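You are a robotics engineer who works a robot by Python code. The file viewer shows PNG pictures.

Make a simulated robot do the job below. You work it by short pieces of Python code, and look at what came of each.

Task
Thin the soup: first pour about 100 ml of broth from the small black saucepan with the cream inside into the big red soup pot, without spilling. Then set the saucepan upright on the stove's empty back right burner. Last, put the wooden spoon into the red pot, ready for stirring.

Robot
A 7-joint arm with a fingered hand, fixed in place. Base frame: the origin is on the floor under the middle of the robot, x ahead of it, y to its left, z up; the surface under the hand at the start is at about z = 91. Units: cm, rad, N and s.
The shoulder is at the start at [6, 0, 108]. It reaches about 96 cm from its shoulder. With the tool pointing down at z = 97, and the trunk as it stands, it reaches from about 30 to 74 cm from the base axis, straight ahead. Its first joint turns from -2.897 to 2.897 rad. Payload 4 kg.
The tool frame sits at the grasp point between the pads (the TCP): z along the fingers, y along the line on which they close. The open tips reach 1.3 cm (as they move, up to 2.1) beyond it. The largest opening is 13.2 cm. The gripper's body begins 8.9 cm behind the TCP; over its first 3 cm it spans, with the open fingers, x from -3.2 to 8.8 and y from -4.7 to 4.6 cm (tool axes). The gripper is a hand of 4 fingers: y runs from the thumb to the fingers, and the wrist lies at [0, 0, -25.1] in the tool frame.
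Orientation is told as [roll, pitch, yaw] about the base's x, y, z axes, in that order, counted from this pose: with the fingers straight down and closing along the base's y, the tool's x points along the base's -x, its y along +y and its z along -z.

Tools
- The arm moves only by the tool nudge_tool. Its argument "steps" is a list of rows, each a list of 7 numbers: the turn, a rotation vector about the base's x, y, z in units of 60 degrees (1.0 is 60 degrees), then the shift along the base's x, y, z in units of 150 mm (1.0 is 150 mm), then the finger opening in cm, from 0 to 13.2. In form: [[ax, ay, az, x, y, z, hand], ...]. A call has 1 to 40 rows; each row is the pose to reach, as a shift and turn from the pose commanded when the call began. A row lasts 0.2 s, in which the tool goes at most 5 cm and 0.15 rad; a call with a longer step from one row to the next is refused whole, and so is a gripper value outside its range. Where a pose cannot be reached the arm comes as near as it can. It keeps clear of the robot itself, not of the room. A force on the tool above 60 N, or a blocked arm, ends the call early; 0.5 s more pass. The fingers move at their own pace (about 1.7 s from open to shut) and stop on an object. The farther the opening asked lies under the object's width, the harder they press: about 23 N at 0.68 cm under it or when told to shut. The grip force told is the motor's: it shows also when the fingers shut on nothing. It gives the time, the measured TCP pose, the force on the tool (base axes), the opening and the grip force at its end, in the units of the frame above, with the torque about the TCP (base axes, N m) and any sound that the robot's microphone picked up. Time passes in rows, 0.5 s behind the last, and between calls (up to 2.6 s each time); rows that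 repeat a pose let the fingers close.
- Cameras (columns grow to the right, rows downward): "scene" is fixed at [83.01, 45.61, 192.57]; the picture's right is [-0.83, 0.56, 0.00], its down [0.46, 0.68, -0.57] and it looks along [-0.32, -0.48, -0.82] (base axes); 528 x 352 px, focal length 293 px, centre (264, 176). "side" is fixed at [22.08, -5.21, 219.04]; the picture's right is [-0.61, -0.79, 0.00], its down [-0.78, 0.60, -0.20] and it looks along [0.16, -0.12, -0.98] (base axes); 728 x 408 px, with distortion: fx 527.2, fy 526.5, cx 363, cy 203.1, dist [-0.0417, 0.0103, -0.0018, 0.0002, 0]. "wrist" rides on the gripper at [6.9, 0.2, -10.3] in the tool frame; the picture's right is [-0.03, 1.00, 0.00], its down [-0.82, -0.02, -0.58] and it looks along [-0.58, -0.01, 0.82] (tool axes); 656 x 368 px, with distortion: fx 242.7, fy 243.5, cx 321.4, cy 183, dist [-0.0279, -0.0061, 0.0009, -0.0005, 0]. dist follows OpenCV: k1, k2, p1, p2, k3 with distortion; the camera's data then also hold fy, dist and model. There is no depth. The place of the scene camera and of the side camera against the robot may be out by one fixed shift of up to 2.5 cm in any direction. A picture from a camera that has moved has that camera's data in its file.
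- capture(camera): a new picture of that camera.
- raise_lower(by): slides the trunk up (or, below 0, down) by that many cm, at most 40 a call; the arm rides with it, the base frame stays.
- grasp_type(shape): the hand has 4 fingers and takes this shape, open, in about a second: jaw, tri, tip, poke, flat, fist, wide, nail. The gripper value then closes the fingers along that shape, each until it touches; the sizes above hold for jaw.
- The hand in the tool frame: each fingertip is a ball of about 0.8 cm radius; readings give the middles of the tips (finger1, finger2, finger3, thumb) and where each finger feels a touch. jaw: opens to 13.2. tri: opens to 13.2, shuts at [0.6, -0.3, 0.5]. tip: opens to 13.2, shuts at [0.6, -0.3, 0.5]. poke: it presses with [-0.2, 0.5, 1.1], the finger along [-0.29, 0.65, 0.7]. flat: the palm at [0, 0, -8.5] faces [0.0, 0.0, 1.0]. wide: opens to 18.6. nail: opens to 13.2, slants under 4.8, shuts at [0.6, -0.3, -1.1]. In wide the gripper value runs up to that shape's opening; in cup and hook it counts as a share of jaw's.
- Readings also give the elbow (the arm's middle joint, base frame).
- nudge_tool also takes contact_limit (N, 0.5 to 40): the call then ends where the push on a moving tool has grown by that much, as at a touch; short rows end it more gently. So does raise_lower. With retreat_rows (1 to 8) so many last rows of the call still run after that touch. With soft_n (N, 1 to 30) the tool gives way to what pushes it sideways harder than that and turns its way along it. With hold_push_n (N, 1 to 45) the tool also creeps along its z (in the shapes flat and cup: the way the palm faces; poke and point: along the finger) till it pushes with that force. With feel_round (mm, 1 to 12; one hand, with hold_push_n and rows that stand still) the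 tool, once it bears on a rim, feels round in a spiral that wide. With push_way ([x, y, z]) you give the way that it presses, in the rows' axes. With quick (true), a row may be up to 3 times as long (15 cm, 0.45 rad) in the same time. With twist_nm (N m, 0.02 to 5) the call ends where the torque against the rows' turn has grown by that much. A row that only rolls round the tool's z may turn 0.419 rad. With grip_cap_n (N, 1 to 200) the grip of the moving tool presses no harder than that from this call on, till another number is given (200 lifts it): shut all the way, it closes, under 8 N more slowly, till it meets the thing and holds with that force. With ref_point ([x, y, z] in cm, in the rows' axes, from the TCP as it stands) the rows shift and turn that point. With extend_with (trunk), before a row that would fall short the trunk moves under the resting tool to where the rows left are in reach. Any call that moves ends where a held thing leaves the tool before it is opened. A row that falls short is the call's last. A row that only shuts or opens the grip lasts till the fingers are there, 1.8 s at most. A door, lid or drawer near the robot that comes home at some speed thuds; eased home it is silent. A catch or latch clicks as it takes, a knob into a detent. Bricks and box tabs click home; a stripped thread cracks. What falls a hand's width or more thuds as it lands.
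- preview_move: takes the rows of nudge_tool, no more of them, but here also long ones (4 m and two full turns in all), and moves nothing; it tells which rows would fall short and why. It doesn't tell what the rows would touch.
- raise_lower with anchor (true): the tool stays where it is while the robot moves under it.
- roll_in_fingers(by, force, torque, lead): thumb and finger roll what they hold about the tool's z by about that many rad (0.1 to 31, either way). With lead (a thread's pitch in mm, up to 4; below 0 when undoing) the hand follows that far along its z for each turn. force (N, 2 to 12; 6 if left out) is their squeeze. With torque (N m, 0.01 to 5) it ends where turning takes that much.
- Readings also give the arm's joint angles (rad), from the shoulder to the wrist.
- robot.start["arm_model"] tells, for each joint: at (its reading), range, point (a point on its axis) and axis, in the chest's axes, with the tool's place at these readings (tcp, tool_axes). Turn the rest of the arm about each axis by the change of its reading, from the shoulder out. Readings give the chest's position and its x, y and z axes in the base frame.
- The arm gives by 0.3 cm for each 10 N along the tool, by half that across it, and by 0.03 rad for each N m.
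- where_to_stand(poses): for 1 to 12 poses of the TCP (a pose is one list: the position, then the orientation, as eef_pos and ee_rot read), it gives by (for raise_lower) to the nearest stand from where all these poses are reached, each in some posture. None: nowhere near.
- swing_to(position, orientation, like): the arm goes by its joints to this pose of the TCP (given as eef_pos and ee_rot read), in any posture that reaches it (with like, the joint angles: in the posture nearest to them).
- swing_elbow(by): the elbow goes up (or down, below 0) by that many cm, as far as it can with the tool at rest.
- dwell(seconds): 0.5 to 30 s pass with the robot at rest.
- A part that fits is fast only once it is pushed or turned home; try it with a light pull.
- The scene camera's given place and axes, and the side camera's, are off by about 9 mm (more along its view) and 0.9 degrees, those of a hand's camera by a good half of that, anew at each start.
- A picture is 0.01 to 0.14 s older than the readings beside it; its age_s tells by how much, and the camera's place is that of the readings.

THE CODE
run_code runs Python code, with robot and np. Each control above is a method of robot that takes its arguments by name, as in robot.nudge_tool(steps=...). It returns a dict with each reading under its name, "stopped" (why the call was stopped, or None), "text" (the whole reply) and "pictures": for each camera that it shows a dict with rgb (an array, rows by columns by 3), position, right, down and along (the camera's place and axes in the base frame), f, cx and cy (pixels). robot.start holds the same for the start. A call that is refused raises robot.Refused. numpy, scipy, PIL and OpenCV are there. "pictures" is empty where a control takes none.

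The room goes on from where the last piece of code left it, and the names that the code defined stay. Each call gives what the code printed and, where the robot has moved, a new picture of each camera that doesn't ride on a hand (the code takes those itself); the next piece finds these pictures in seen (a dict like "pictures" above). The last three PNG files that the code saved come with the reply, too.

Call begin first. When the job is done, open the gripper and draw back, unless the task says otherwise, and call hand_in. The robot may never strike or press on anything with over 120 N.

Request:
begin()

```text
The code runs in /workdir/runs/start0.
clock: 0.0
eef_pos: [23.95, -33.59, 133.87]
ee_rot: [0.0, 0.001, 0.0]
wrist_force: [-0.4, 0.2, 0.1]
ft_torque: [-0.01, 0.0, 0.0]
gripper_width: 13.18
grasp_force: 0.0
shape: jaw
fingertips: [[1.77, 7.34, 0.4], [-1.82, 7.42, 0.43], [-1.83, -7.31, 0.55], [1.81, -7.41, 0.46]]
joint angles: [1.618, 0.155, 0.674, 1.093, -0.103, 1.925, -2.555]
elbow: [7.71, -8.66, 144.2]
trunk travel left (down, up): [-52.5, 6.5]
chest position: [-0.06, 0.01, 107.91]
chest axes: [[1.0, 0.0003, -0.0001], [-0.0003, 1.0, 0.0], [0.0001, 0.0, 1.0]]
at 0 s; pictures: scene, side
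```

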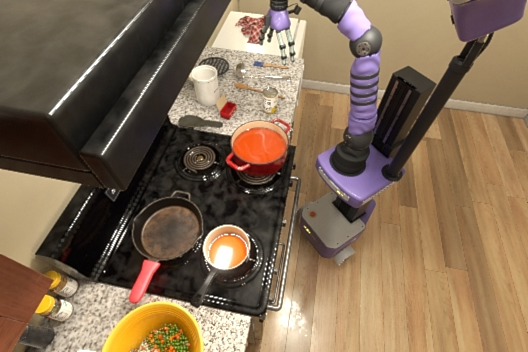

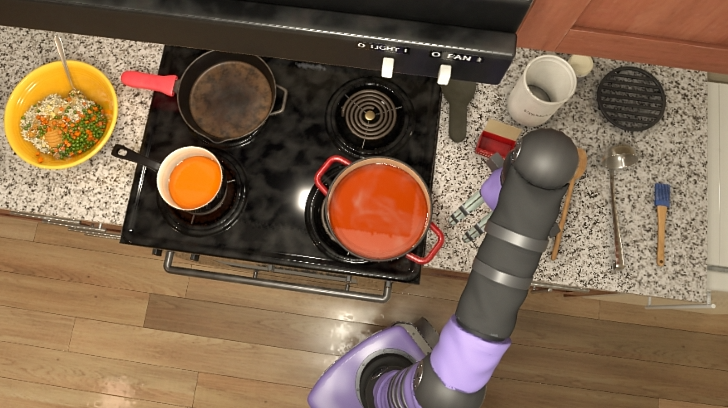

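```python
import cv2, json
from PIL import Image
s=robot.start
print(s.keys())
for k,v in s.items():
    if k not in('pictures','text'): print(k,v)
for k,p in s['pictures'].items():
    print(k,{a:b for a,b in p.items() if a!='rgb'})
def save(p,name,sc=2,box=None):
    im=p['rgb'] if isinstance(p,dict) else p
    if box: im=im[box[1]:box[3],box[0]:box[2]]
    im=cv2.resize(np.ascontiguousarray(im),None,fx=sc,fy=sc,interpolation=cv2.INTER_CUBIC)
    Image.fromarray(im).save(name)
save(s['pictures']['scene'],'a.png',3)
save(s['pictures']['side'],'b.png',2.5)
w=robot.capture(camera='wrist')
print(w.keys(), w['text'])
save(w['pictures']['wrist'],'c.png',2)
print({a:b for a,b in w['pictures']['wrist'].items() if a!='rgb'})
```

```text
dict_keys(['stopped', 'text', 'clock', 'eef_pos', 'ee_rot', 'wrist_force', 'ft_torque', 'gripper_width', 'grasp_force', 'shape', 'fingertips', 'joint angles', 'elbow', 'trunk travel left (down, up)', 'chest position', 'chest axes', 'pictures', 'arm_model'])
stopped None
clock 0.0
eef_pos [23.95, -33.59, 133.87]
ee_rot [0.0, 0.001, 0.0]
wrist_force [-0.4, 0.2, 0.1]
ft_torque [-0.01, 0.0, 0.0]
gripper_width 13.18
grasp_force 0.0
shape jaw
fingertips [[1.77, 7.34, 0.4], [-1.82, 7.42, 0.43], [-1.83, -7.31, 0.55], [1.81, -7.41, 0.46]]
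joint angles [1.618, 0.155, 0.674, 1.093, -0.103, 1.925, -2.555]
elbow [7.71, -8.66, 144.2]
trunk travel left (down, up) [-52.5, 6.5]
chest position [-0.06, 0.01, 107.91]
chest axes [[1.0, 0.0003, -0.0001], [-0.0003, 1.0, 0.0], [0.0001, 0.0, 1.0]]
arm_model {'at': [1.61705, 0.15481, 0.67405, 1.0924, -0.10245, 1.9258, -2.55551], 'range': [[-2.86234, 2.86234], [-1.46608, 2.05949], [-2.56563, 2.56563], [0.03491, 2.56563], [-2.86234, 2.86234], [-2.00713, 2.00713], [-3.00197, 3.00197]], 'point': [[5.99, 0.0, -16.54], [5.99, 0.0, 0.02], [5.91, -1.71, 10.98], [7.93, -8.69, 36.09], [12.37, -16.08, 43.26], [24.02, -33.63, 51.08], [24.02, -33.63, 44.08]], 'axis': [[0.0001, 0.0, -1.0], [0.9989, -0.0463, 0.0001], [-0.0072, -0.1541, 0.988], [0.809, 0.5799, 0.0964], [0.5185, -0.7811, 0.3479], [0.8331, 0.5532, 0.0004], [0.0005, -0.0001, -1.0]], 'slides': [False, False, False, False, False, False, False], 'tcp': [24.03, -33.64, 25.95], 'tool_axes': [[-1.0, 0.0, -0.0005], [0.0, 1.0, -0.0001], [0.0005, -0.0001, -1.0]]}
scene {'position': array([ 83.01,  45.61, 192.57]), 'right': array([-0.831 ,  0.5563,  0.    ]), 'down': array([ 0.4557,  0.6807, -0.5735]), 'along': array([-0.319 , -0.4766, -0.8192]), 'f': 293.0, 'cx': 264.0, 'cy': 176.0, 'age_s': 0.038}
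wrist {'position': array([ 17.1 , -33.42, 144.22]), 'right': array([ 2.500e-02,  9.997e-01, -3.000e-04]), 'down': array([ 0.8152, -0.0202,  0.5789]), 'along': array([ 0.5787, -0.0146, -0.8154]), 'f': 242.7, 'cx': 321.4, 'cy': 183.0, 'fy': 243.5, 'dist': array([-0.0279, -0.0061,  0.0009, -0.0005,  0.    ]), 'model': 'radial', 'age_s': 0.042}
side {'position': array([ 22.08,  -5.21, 219.04]), 'right': array([-0.608, -0.794,  0.   ]), 'down': array([-0.7773,  0.5952, -0.2038]), 'along': array([ 0.1618, -0.1239, -0.979 ]), 'f': 527.2, 'cx': 363.0, 'cy': 203.1, 'fy': 526.5, 'dist': array([-0.0417,  0.0103, -0.0018,  0.0002,  0.    ]), 'model': 'radial', 'age_s': 0.028}
dict_keys(['stopped', 'text', 'taken', 'pictures']) taken
{'position': array([ 17.1 , -33.42, 144.22]), 'right': array([ 2.500e-02,  9.997e-01, -3.000e-04]), 'down': array([ 0.8152, -0.0202,  0.5789]), 'along': array([ 0.5787, -0.0146, -0.8154]), 'f': 242.7, 'cx': 321.4, 'cy': 183.0, 'fy': 243.5, 'dist': array([-0.0279, -0.0061,  0.0009, -0.0005,  0.    ]), 'model': 'radial', 'age_s': 0.042}
at 0 s; pictures: a.png, b.png, c.png
```

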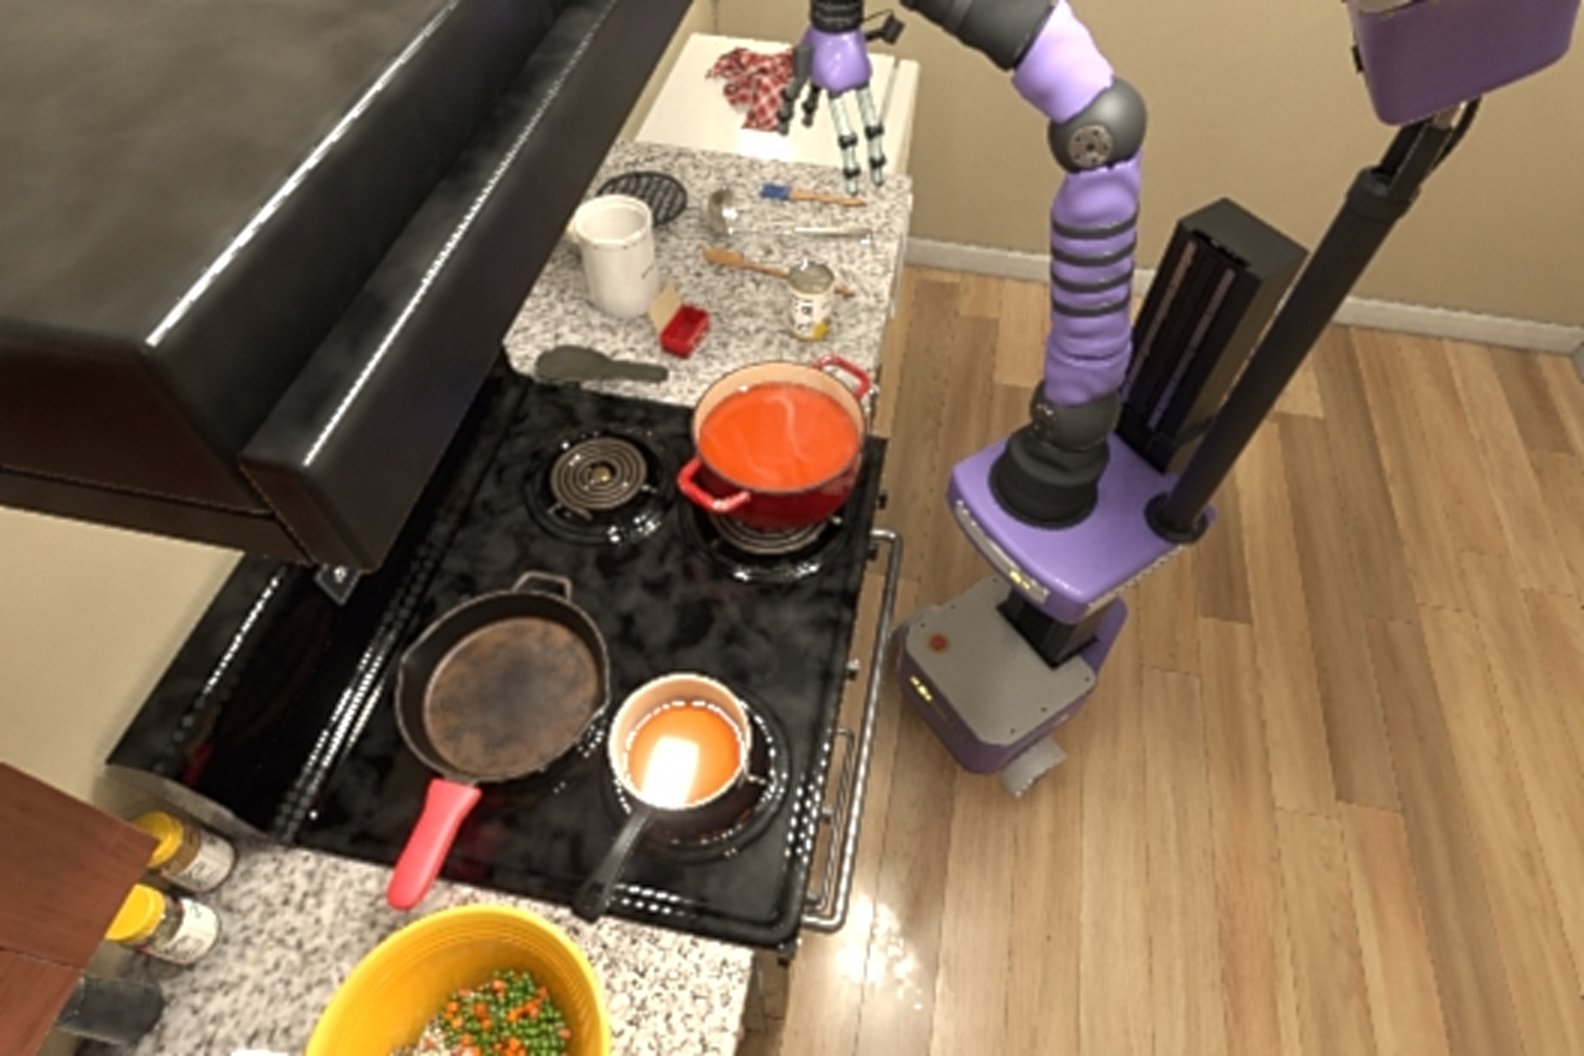

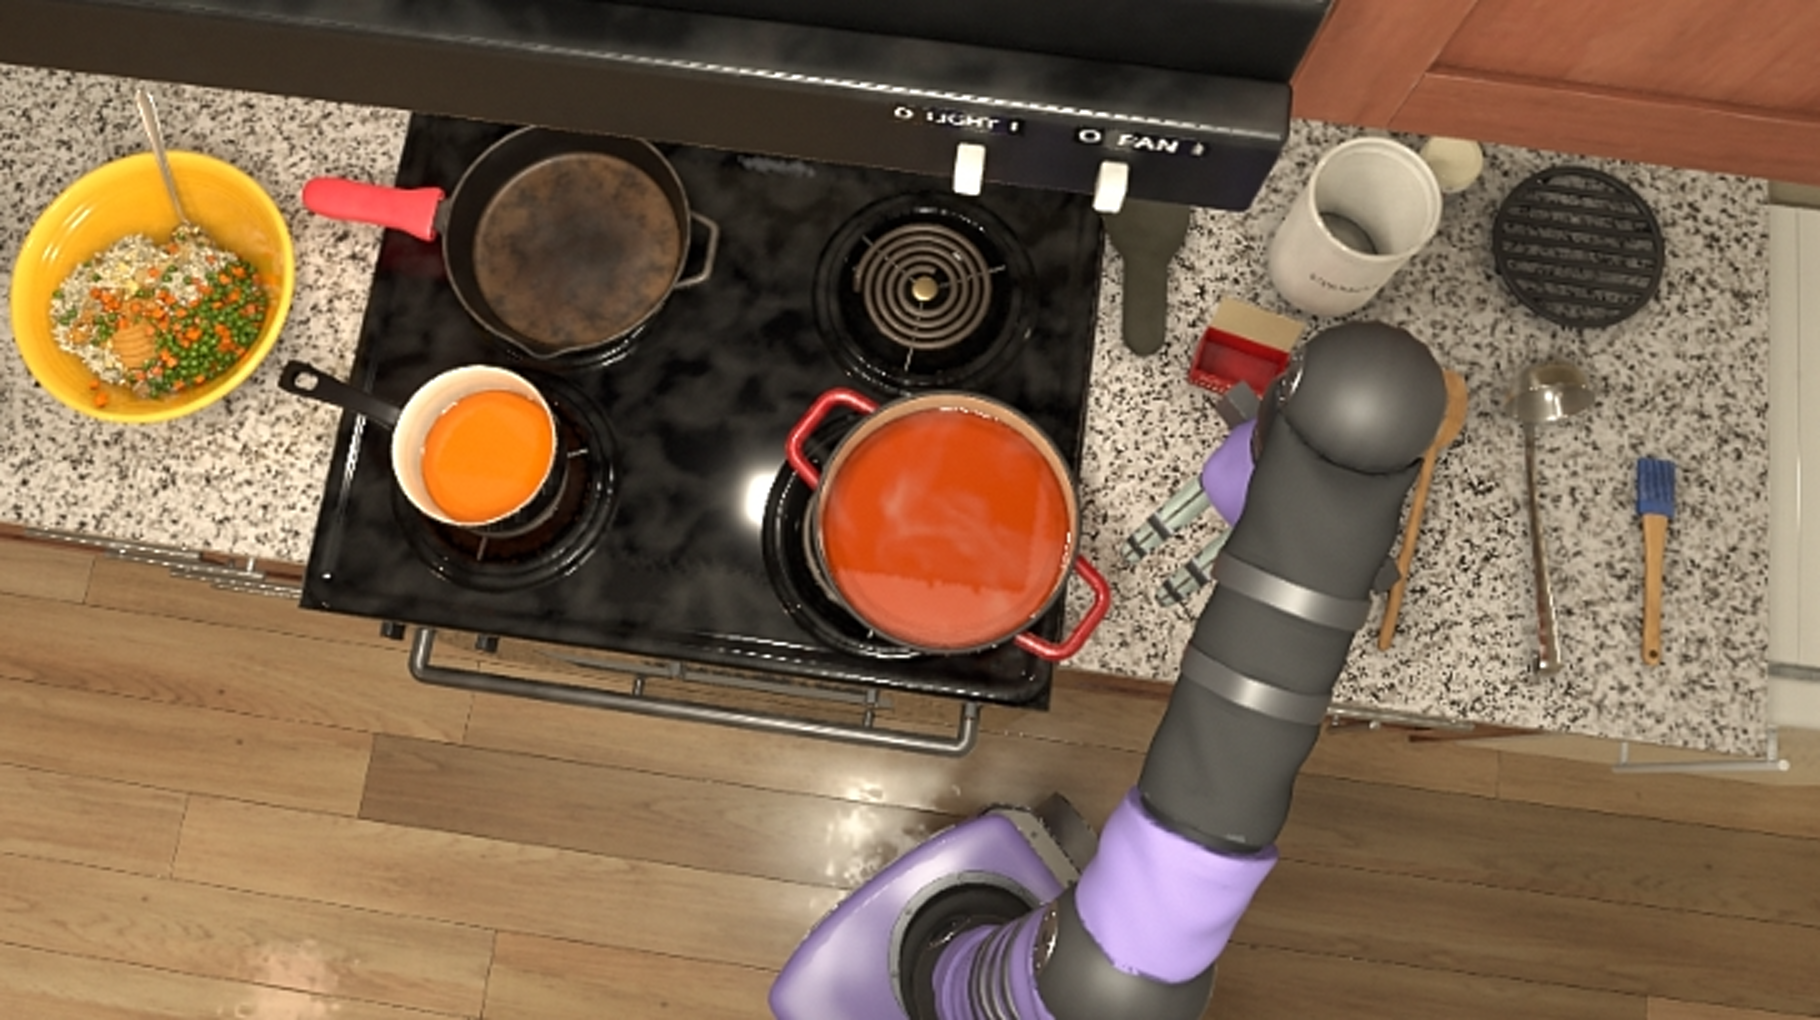

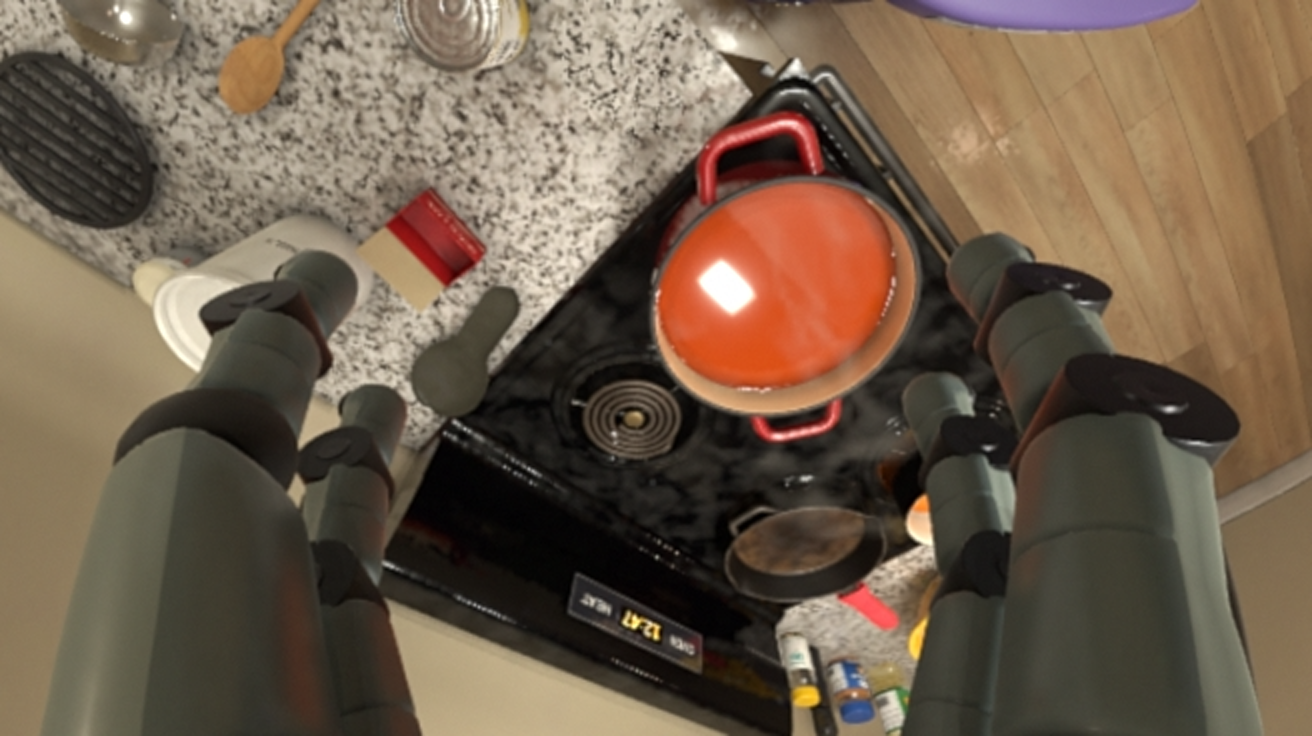

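```python
from scipy.spatial.transform import Rotation as Rot
from scipy.optimize import least_squares
def K(p): return np.array([[p['f'],0,p['cx']],[0,p.get('fy',p['f']),p['cy']],[0,0,1.]])
def D(p): return np.array(p.get('dist',np.zeros(5)),float)
def RM(p):
    M=np.array([p['right'],p['down'],p['along']],float)
    u,_,vt=np.linalg.svd(M); return u@vt
def ray(p,u,v):
    x=cv2.undistortPoints(np.array([[[u,v]]],float),K(p),D(p))[0,0]
    d=RM(p).T@np.array([x[0],x[1],1.]); return np.array(p['position'],float),d/np.linalg.norm(d)
def onz(p,u,v,z):
    o,d=ray(p,u,v); return o+d*(z-o[2])/d[2]
def proj(p,X):
    X=np.atleast_2d(np.array(X,float)); c=(X-p['position'])@RM(p).T
    return cv2.projectPoints(c,np.zeros(3),np.zeros(3),K(p),D(p))[0][:,0]
def tri(obs):
    A=np.zeros((3,3));b=np.zeros(3)
    rs=[ray(*o) for o in obs]
    for o,d in rs:
        M=np.eye(3)-np.outer(d,d);A+=M;b+=M@o
    X=np.linalg.solve(A,b)
    return X.round(2),[round(float(np.linalg.norm(np.cross(X-o,d))),2) for o,d in rs]
np.set_printoptions(precision=2,suppress=True,linewidth=160)
SC0=s['pictures']['scene'];SD0=s['pictures']['side'];W0=w['pictures']['wrist']
def sc(u,v): return (SC0,(u+.5)/3-.5,(v+.5)/3-.5)
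def sd(u,v): return (SD0,(u+.5)/2.5-.5,(v+.5)/2.5-.5)
def wr(u,v): return (W0,(u+.5)/2-.5,(v+.5)/2-.5)
print('burner',tri([sc(600,474),sd(925,288),wr(634,419)]))
print('pot rim c',tri([sc(779,427),sd(946,522),wr(785,296)]))
print('pan rim c',tri([sc(680,742),sd(474,445)]))
print('pan handle end',tri([sc(588,912),sd(284,375)]))
print('pan handle root',tri([sc(643,811),sd(397,418)]))
print('skillet handle end',tri([sc(402,903),sd(305,194),wr(895,624)]))
print('spoon tip',tri([sc(705,254),wr(238,113)]))
print('spoon end',tri([sc(853,294),sd(1385,648)]))
print('stove corner fl',tri([sc(797,945),sd(302,605)]))
print('stove corner fr',tri([sc(885,440),sd(1050,708)]))
print('hood corner', tri([sc(695,0),sd(1290,90)]))
save(SC0,'a.png',8,(180,205,275,320))
save(SD0,'b.png',8,(100,125,260,240))
```

```text
burner (array([ 61.32, -36.1 ,  93.07]), [0.71, 1.33, 0.81])
pot rim c (array([ 39.01, -21.44, 102.56]), [1.19, 0.86, 1.06])
pan rim c (array([72.58,  8.18, 97.89]), [0.56, 0.56])
pan handle end (array([89.07, 18.89, 99.05]), [0.5, 0.5])
pan handle root (array([79.63, 12.63, 97.47]), [0.65, 0.65])
skillet handle end (array([103.13,   8.16, 101.45]), [0.86, 1.32, 0.74])
spoon tip (array([ 22.43, -74.49,  90.1 ]), [0.53, 0.53])
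spoon end (array([  3.87, -51.81,  87.3 ]), [0.82, 0.82])
stove corner fl (array([72.55, 31.8 , 90.17]), [0.6, 0.6])
stove corner fr (array([ 19.77, -21.37,  86.96]), [0.8, 0.8])
hood corner (array([ 37.87, -44.4 , 149.61]), [2.53, 2.53])
at 0 s; pictures: a.png, b.png
```

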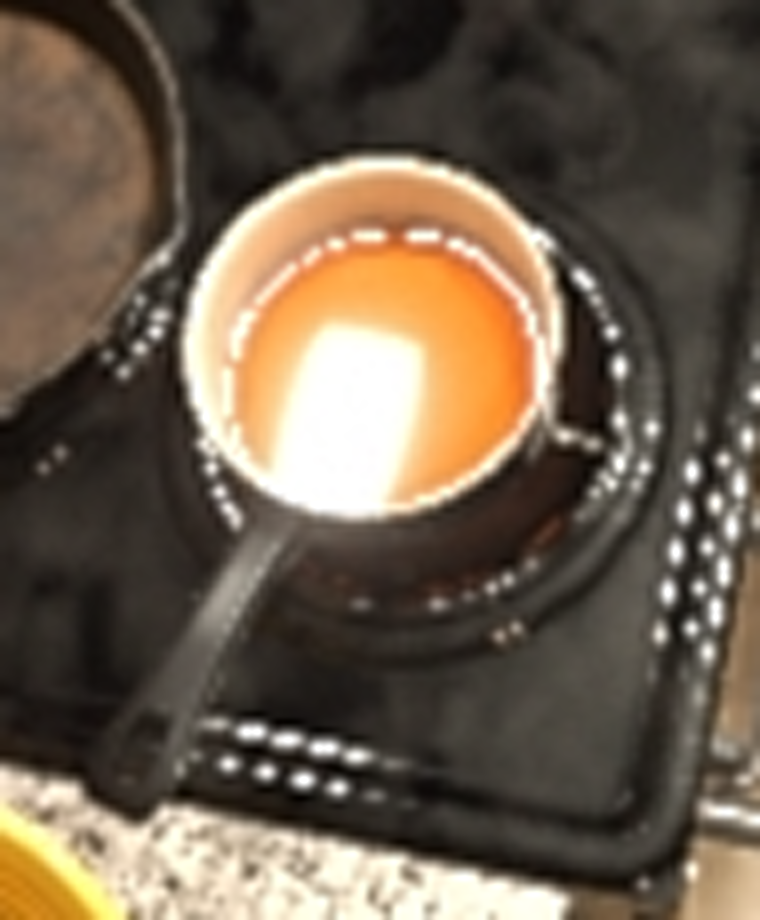

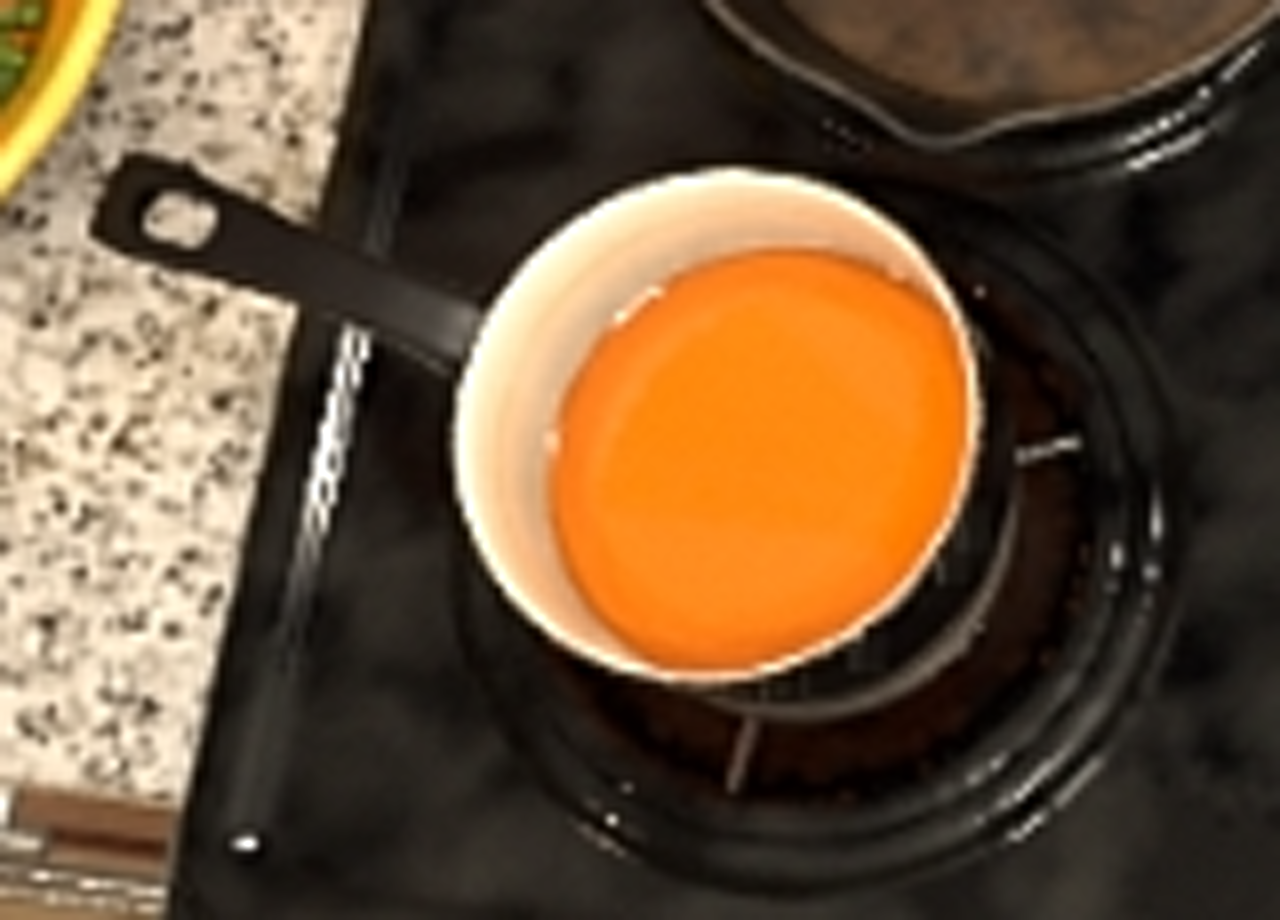

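```python
R0=np.diag([-1.,1,-1])
def e2R(e): return Rot.from_euler('xyz',e).as_matrix()@R0
def R2e(R): return Rot.from_matrix(R@R0).as_euler('xyz')
def Rz(d): return Rot.from_euler('z',d,degrees=True).as_matrix()
def Rax(a,d):
    a=np.array(a,float); return Rot.from_rotvec(a/np.linalg.norm(a)*np.radians(d)).as_matrix()
ST={'p':np.array(s['eef_pos']),'R':e2R(s['ee_rot']),'g':13.2,'last':s}
def rows_for(poses,g=None):
    out=[]
    for q in poses:
        p,R=q[0],q[1]; gg=q[2] if len(q)>2 else (ST['g'] if g is None else g)
        rv=Rot.from_matrix(R@ST['R'].T).as_rotvec()/(np.pi/3)
        out.append([*map(float,rv),*map(float,(np.array(p)-ST['p'])/15),float(gg)])
    return out
def interp(p0,Ra,p1,Rb,ds=3,da=0.1,smooth=True,n=None):
    rv=Rot.from_matrix(Rb@Ra.T).as_rotvec()
    k=1.5 if smooth else 1
    if n is None: n=max(1,int(np.ceil(k*max(np.linalg.norm(np.array(p1)-p0)/ds,np.linalg.norm(rv)/da))))
    ts=np.arange(1,n+1)/n
    if smooth: ts=3*ts**2-2*ts**3
    return [(p0+(np.array(p1)-p0)*t,Rot.from_rotvec(rv*t).as_matrix()@Ra) for t in ts]
def show(r):
    print({k:r[k] for k in ('stopped','clock','eef_pos','ee_rot','wrist_force','ft_torque','gripper_width','grasp_force','joint angles','elbow') if k in r})
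def sync(r):
    ST['p']=np.array(r['eef_pos']);ST['R']=e2R(r['ee_rot']);ST['last']=r
def run(poses,g=None,quiet=False,**kw):
    for i in range(0,len(poses),40):
        ch=poses[i:i+40]; rows=rows_for(ch,g)
        r=robot.nudge_tool(steps=rows,**kw); ST['last']=r
        ST['g']=rows[-1][6]
        if r['stopped'] or np.linalg.norm(np.array(r['eef_pos'])-ch[-1][0])>1.5:
            print('!!',r['text']); sync(r); return r
        ST['p']=np.array(ch[-1][0],float);ST['R']=ch[-1][1]
    if not quiet: show(r)
    return r
def move(p=None,R=None,g=None,ds=3,da=0.1,quiet=False,**kw):
    p=ST['p'] if p is None else np.array(p,float); R=ST['R'] if R is None else R
    return run(interp(ST['p'],ST['R'],p,R,ds,da),g,quiet,**kw)
def prev(poses):
    r=robot.preview_move(steps=rows_for(poses)); print(r['text']); return r
def cap(c='wrist'): return robot.capture(camera=c)['pictures'][c]
def bl(X):
    X=np.array(X,float); return np.array([(X[...,0]-X[...,1])/2**.5,(X[...,0]+X[...,1])/2**.5,X[...,2]]).T
def xyz(b,l,z): return np.array([(b+l)/2**.5,(l-b)/2**.5,z])
AM=s['arm_model']
def fk(q,chest_z=107.91):
    R=np.eye(3);t=np.zeros(3);pts=[]
    for i in range(7):
        a=np.array(AM['axis'][i]);c=np.array(AM['point'][i])
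        pts.append(R@c+t)
        Ri=Rot.from_rotvec(a/np.linalg.norm(a)*(q[i]-AM['at'][i])).as_matrix()
        t=R@(c-Ri@c)+t;R=R@Ri
    off=np.array([-0.06,0.01,chest_z])
    return R@np.array(AM['tcp'])+t+off,R@np.array(AM['tool_axes']).T,np.array(pts)+off
print(fk(s['joint angles']))
# hood edges as rays
for nm,o in [('side hood lower front R',sd(1250,210)),('side lower front L',sd(0,62)),('side upper R',sd(1290,95)),('side upper L',sd(200,15)),('scene lower L',sc(380,568)),('scene upper L',sc(305,470)),('scene lower mid',sc(600,165)),('scene upper mid',sc(610,0))]:
    print(nm,[bl(onz(*o,z)).round(1).tolist() for z in (145,150,155,160,165)])
```

```text
(array([ 23.93, -33.67, 133.84]), array([[-1.,  0.,  0.],
       [ 0.,  1., -0.],
       [-0., -0., -1.]]), array([[  5.93,   0.01,  91.37],
       [  5.93,   0.01, 107.93],
       [  5.85,  -1.7 , 118.89],
       [  7.86,  -8.69, 144.  ],
       [ 12.3 , -16.09, 151.16],
       [ 23.93, -33.65, 158.97],
       [ 23.93, -33.66, 151.97]]))
side hood lower front R [[55.6, -4.1, 145.0], [53.1, -3.0, 150.0], [50.7, -1.9, 155.0], [48.2, -0.9, 160.0], [45.8, 0.2, 165.0]]
side lower front L [[55.5, 74.6, 145.0], [53.1, 70.4, 150.0], [50.6, 66.1, 155.0], [48.2, 61.9, 160.0], [45.7, 57.7, 165.0]]
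side upper R [[63.6, -6.0, 145.0], [60.6, -4.8, 150.0], [57.6, -3.6, 155.0], [54.6, -2.4, 160.0], [51.6, -1.2, 165.0]]
side upper L [[60.3, 62.6, 145.0], [57.5, 59.2, 150.0], [54.7, 55.7, 155.0], [52.0, 52.3, 160.0], [49.2, 48.9, 165.0]]
scene lower L [[58.3, 66.4, 145.0], [54.9, 69.0, 150.0], [51.6, 71.6, 155.0], [48.2, 74.1, 160.0], [44.9, 76.7, 165.0]]
scene upper L [[67.1, 60.0, 145.0], [62.8, 63.2, 150.0], [58.5, 66.5, 155.0], [54.3, 69.7, 160.0], [50.0, 73.0, 165.0]]
scene lower mid [[58.6, 21.2, 145.0], [55.2, 28.5, 150.0], [51.8, 35.9, 155.0], [48.4, 43.2, 160.0], [45.1, 50.5, 165.0]]
scene upper mid [[67.7, -10.0, 145.0], [63.4, 0.6, 150.0], [59.1, 11.2, 155.0], [54.7, 21.8, 160.0], [50.4, 32.5, 165.0]]
at 0 s; pictures: none, as the robot has not moved
```

```python
V={}
def snap(name):
    V[name]={'w':cap('wrist'),'sc':cap('scene'),'sd':cap('side'),'r':ST['last']}
    return V[name]
prev([(np.array([26,-26,122.]),R0),(np.array([40,-10,122.]),R0),(np.array([55,0,120.]),Rz(30)@R0)])
move([26,-26,122],R0); snap('v1')
move([40,-8,122],Rz(0)@R0); snap('v2')
move([55,0,120],Rz(30)@R0); snap('v3')
save(V['v1']['w'],'a.png');save(V['v2']['w'],'b.png');save(V['v3']['w'],'c.png')
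```

```text
every row is in reach
fingertips at the last pose, as now bent (base frame): [[49.8, 5.5, 119.5], [53.0, 7.3, 119.6], [60.4, -5.6, 119.6], [57.2, -7.4, 119.6]]
{'stopped': None, 'clock': 2.0, 'eef_pos': [26.26, -25.98, 121.98], 'ee_rot': [0.0, 0.001, 0.0], 'wrist_force': [0.3, 0.3, -0.1], 'ft_torque': [-0.01, 0.01, 0.01], 'gripper_width': 13.18, 'grasp_force': 0.0, 'joint angles': [1.618, -0.138, 0.618, 1.733, 0.08, 1.522, -2.58], 'elbow': [8.51, 2.04, 145.1]}
{'stopped': None, 'clock': 4.8, 'eef_pos': [39.97, -8.12, 122.1], 'ee_rot': [0.0, 0.001, 0.0], 'wrist_force': [0.5, -0.7, 0.5], 'ft_torque': [0.03, -0.01, 0.0], 'gripper_width': 13.18, 'grasp_force': 0.1, 'joint angles': [1.536, -0.159, 1.143, 1.676, 0.143, 1.532, -1.972], 'elbow': [9.22, 4.72, 144.75]}
{'stopped': None, 'clock': 7.2, 'eef_pos': [55.53, -0.08, 119.95], 'ee_rot': [0.002, 0.002, 0.524], 'wrist_force': [0.9, -1.2, -0.5], 'ft_torque': [0.04, 0.05, 0.04], 'gripper_width': 13.18, 'grasp_force': 0.0, 'joint angles': [0.688, 0.571, 1.208, 1.218, -0.531, 1.682, -1.705], 'elbow': [24.96, -10.43, 138.36]}
at 7 s; pictures: scene, side, a.png, b.png, c.png
```

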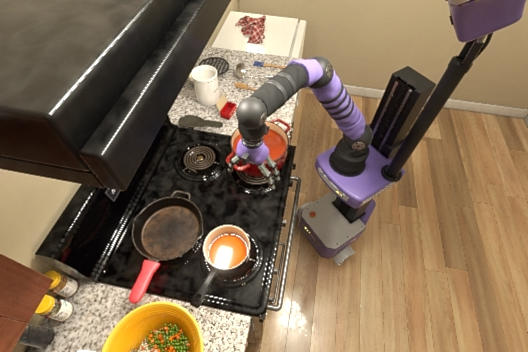

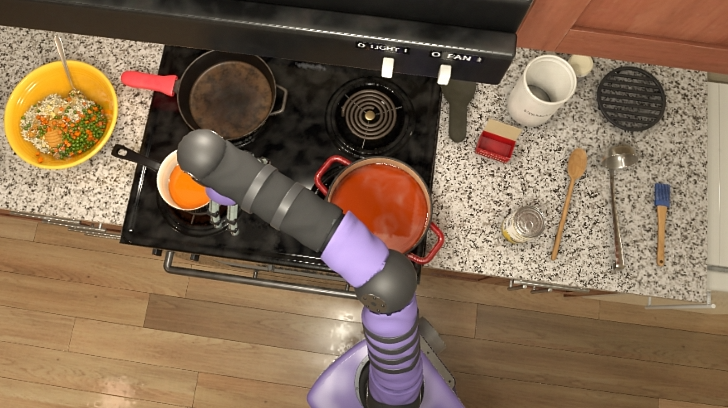

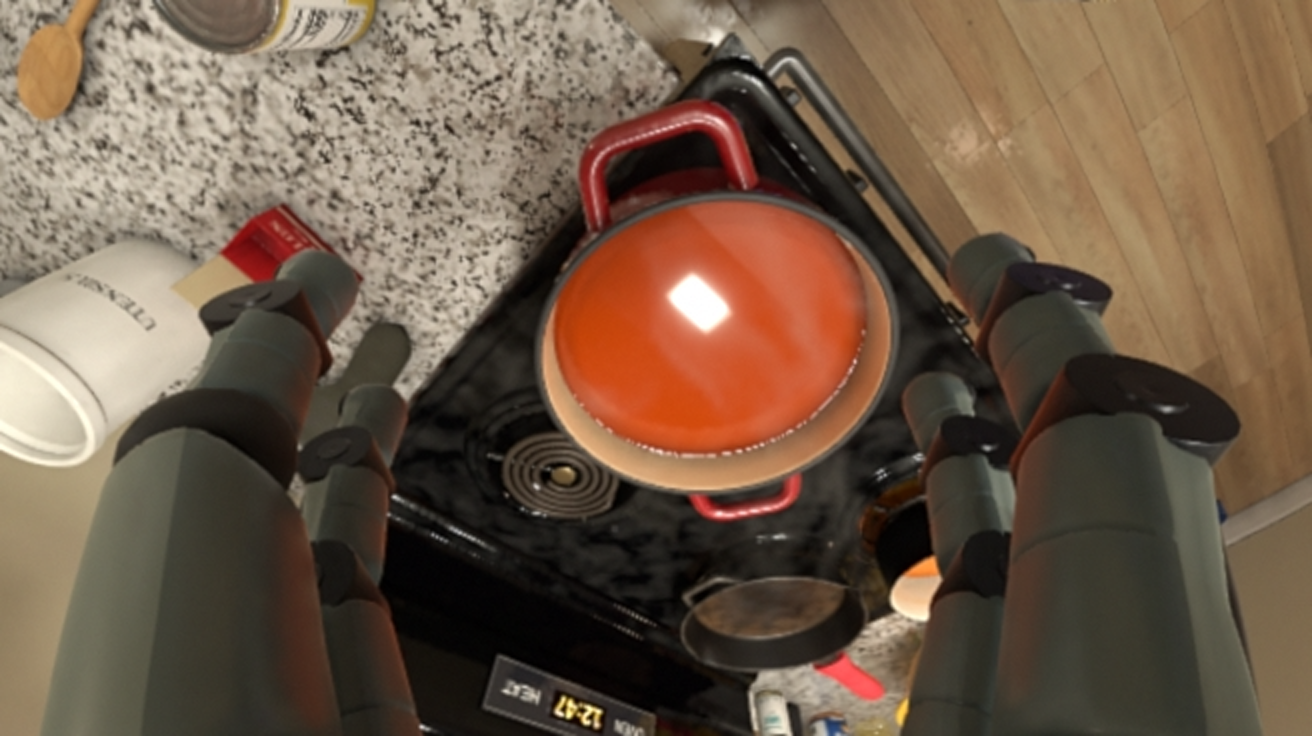

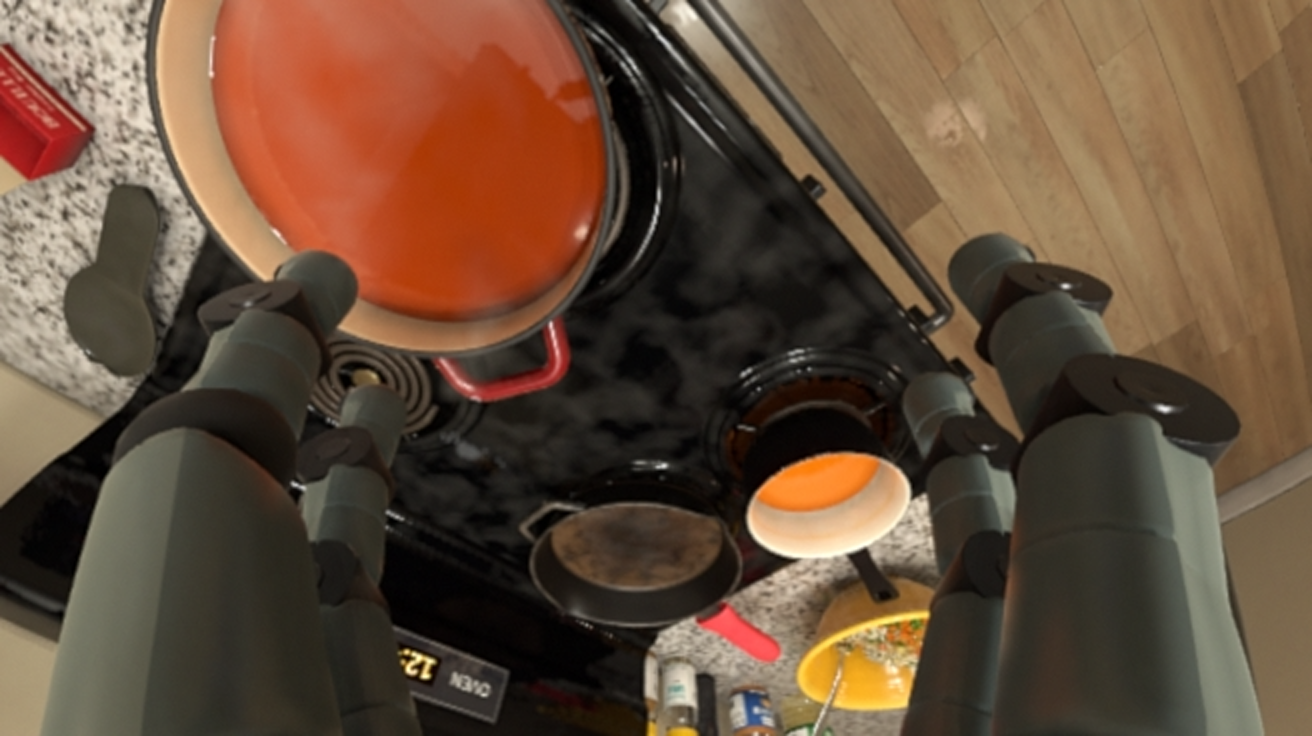

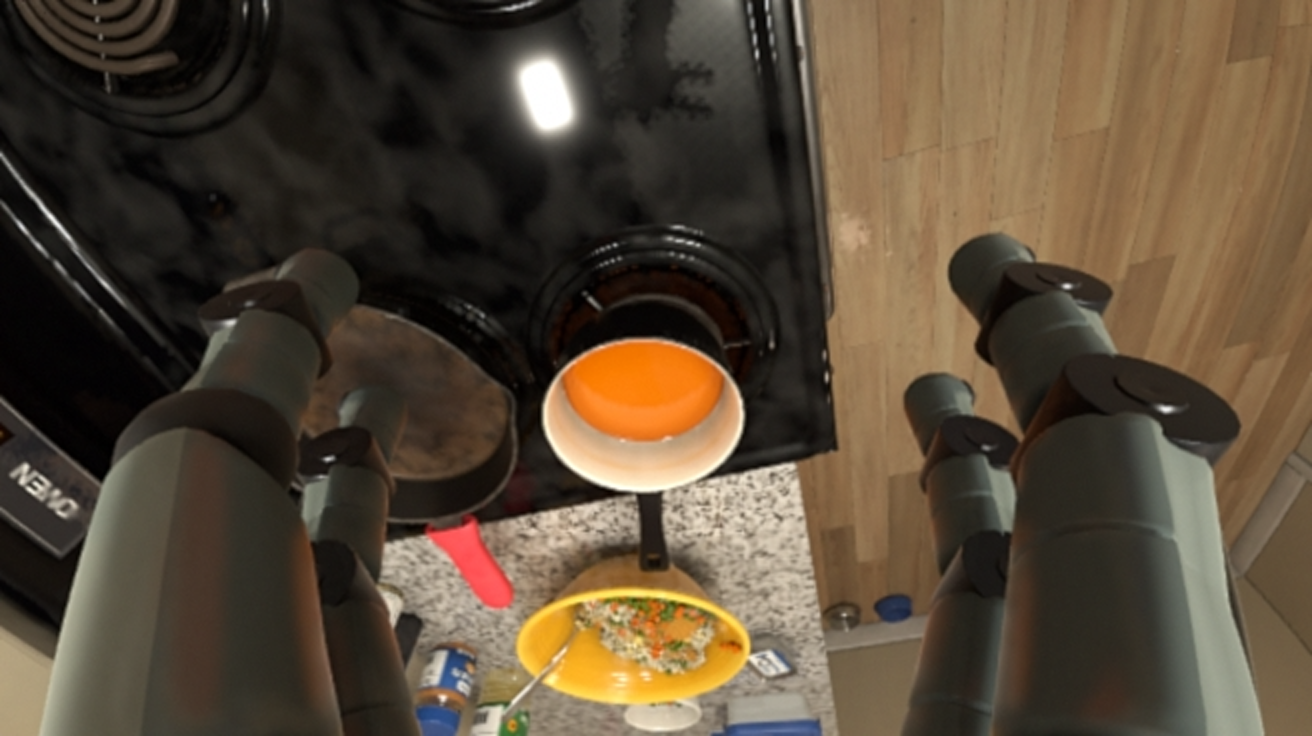

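```python
def Ry(d): return Rot.from_euler('y',d,degrees=True).as_matrix()
def Rx(d): return Rot.from_euler('x',d,degrees=True).as_matrix()
sync(ST['last'])
Pa=(np.array([73,10,115.]),Rz(32)@Ry(-15)@R0)
Pb=(np.array([66,24,110.]),Rz(-40)@Ry(-30)@R0)
prev([Pa,Pb])
move(*Pa); snap('v4')
move(*Pb); snap('v5')
save(V['v4']['w'],'a.png');save(V['v5']['w'],'b.png')
```

```text
every row is in reach
fingertips at the last pose, as now bent (base frame): [[69.3, 30.5, 108.8], [71.7, 28.5, 110.6], [62.2, 17.2, 110.6], [59.8, 19.2, 108.8]]
{'stopped': None, 'clock': 9.9, 'eef_pos': [72.76, 9.95, 115.11], 'ee_rot': [-0.004, -0.26, 0.558], 'wrist_force': [0.7, -0.6, -0.3], 'ft_torque': [0.02, 0.0, 0.0], 'gripper_width': 13.18, 'grasp_force': 0.1, 'joint angles': [0.162, 0.934, 1.023, 0.597, -0.74, 1.574, -1.765], 'elbow': [37.07, -2.03, 128.45]}
{'stopped': None, 'clock': 14.3, 'eef_pos': [65.65, 24.13, 110.08], 'ee_rot': [-0.003, -0.524, -0.695], 'wrist_force': [0.4, -0.7, -0.2], 'ft_torque': [0.01, 0.0, -0.01], 'gripper_width': 13.18, 'grasp_force': 0.0, 'joint angles': [-0.257, 0.756, 0.641, 1.073, -0.958, 1.428, 0.016], 'elbow': [32.04, 9.11, 132.94]}
at 14 s; pictures: scene, side, a.png, b.png
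```

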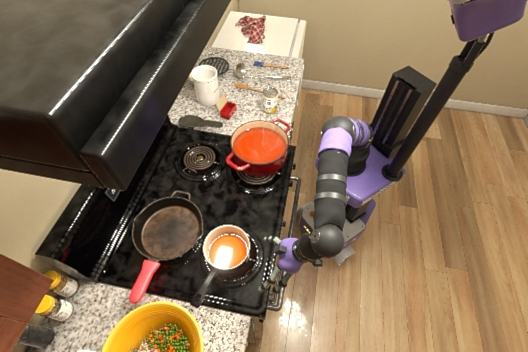

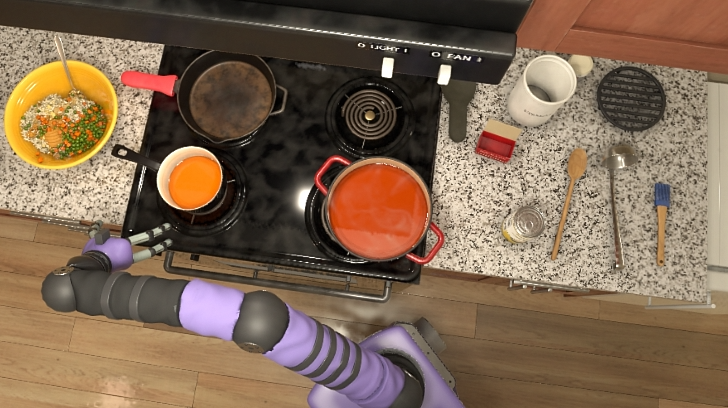

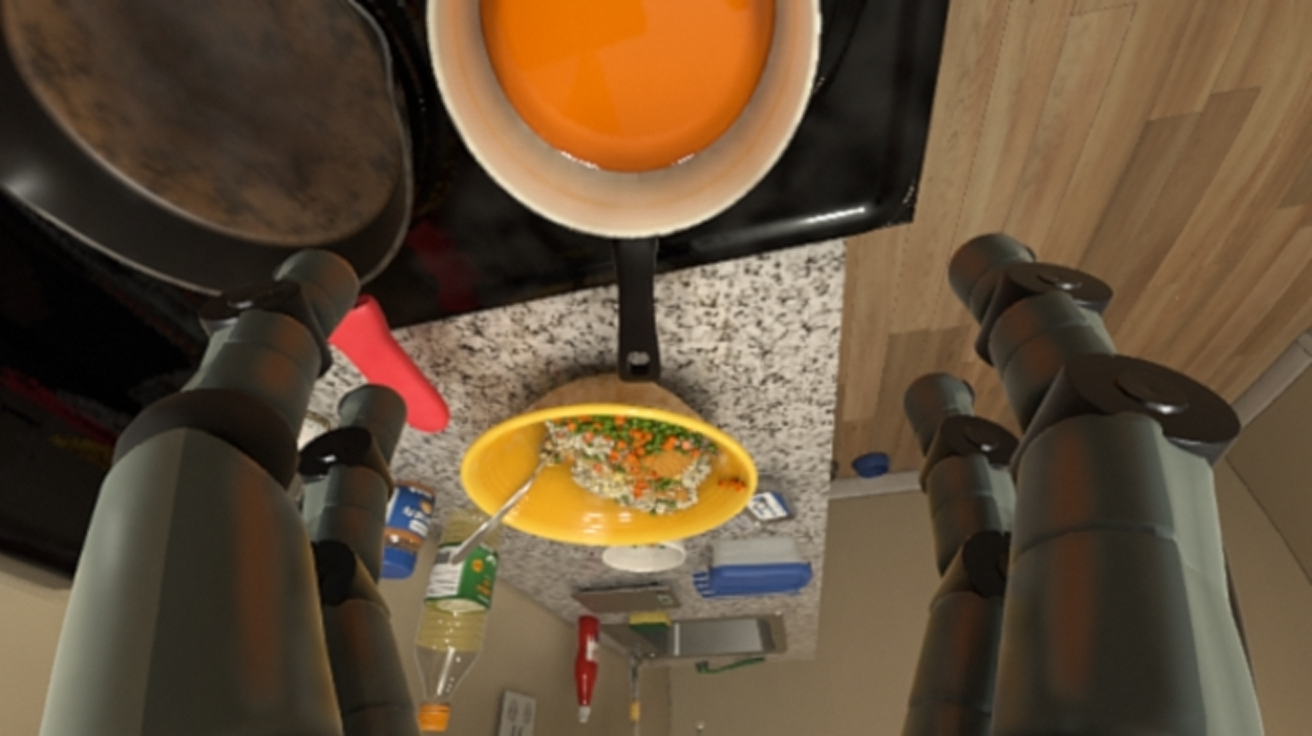

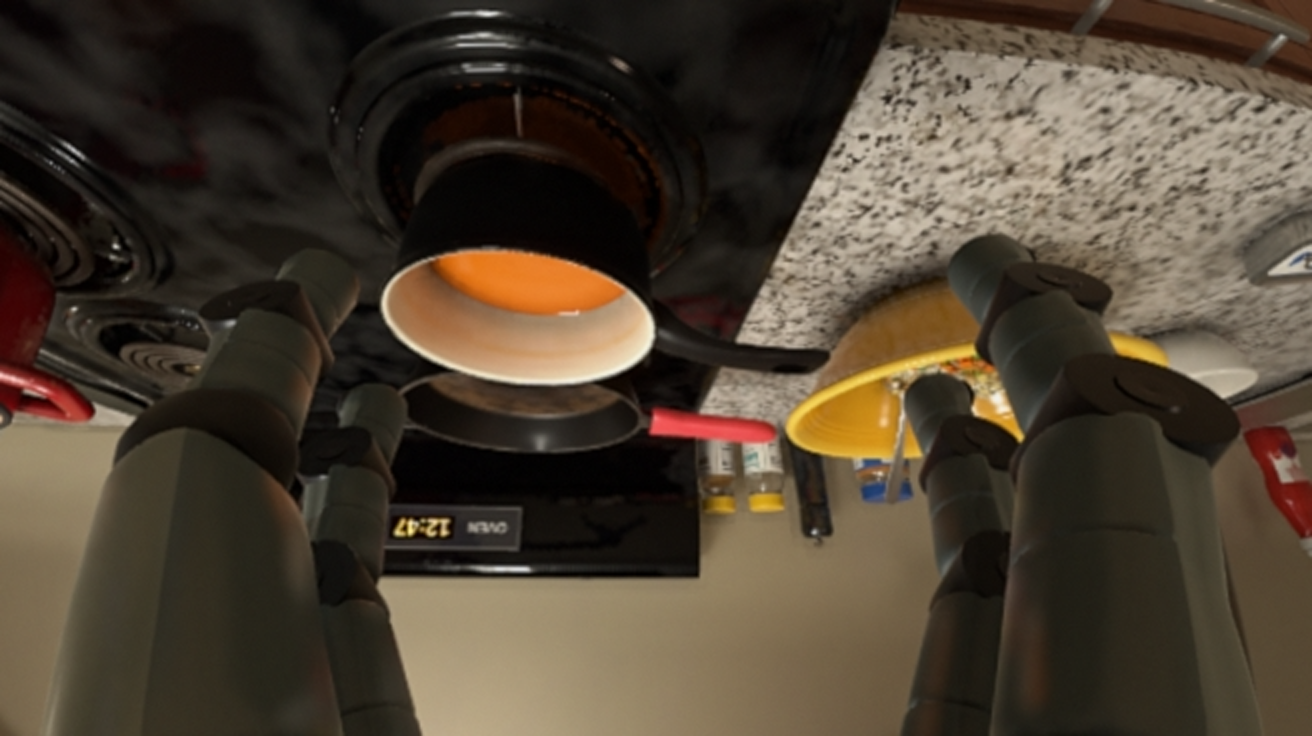

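```python
def gam(im,g=0.55): return (255*(im/255.)**g).astype(np.uint8)
save(gam(V['v5']['w']['rgb']),'a.png',6,(175,55,435,215))
save(gam(V['v4']['w']['rgb']),'b.png',5,(200,0,430,210))
save(gam(V['v3']['w']['rgb']),'c.png',6,(250,130,400,300))
```

```text
at 14 s; pictures: a.png, b.png, c.png
```

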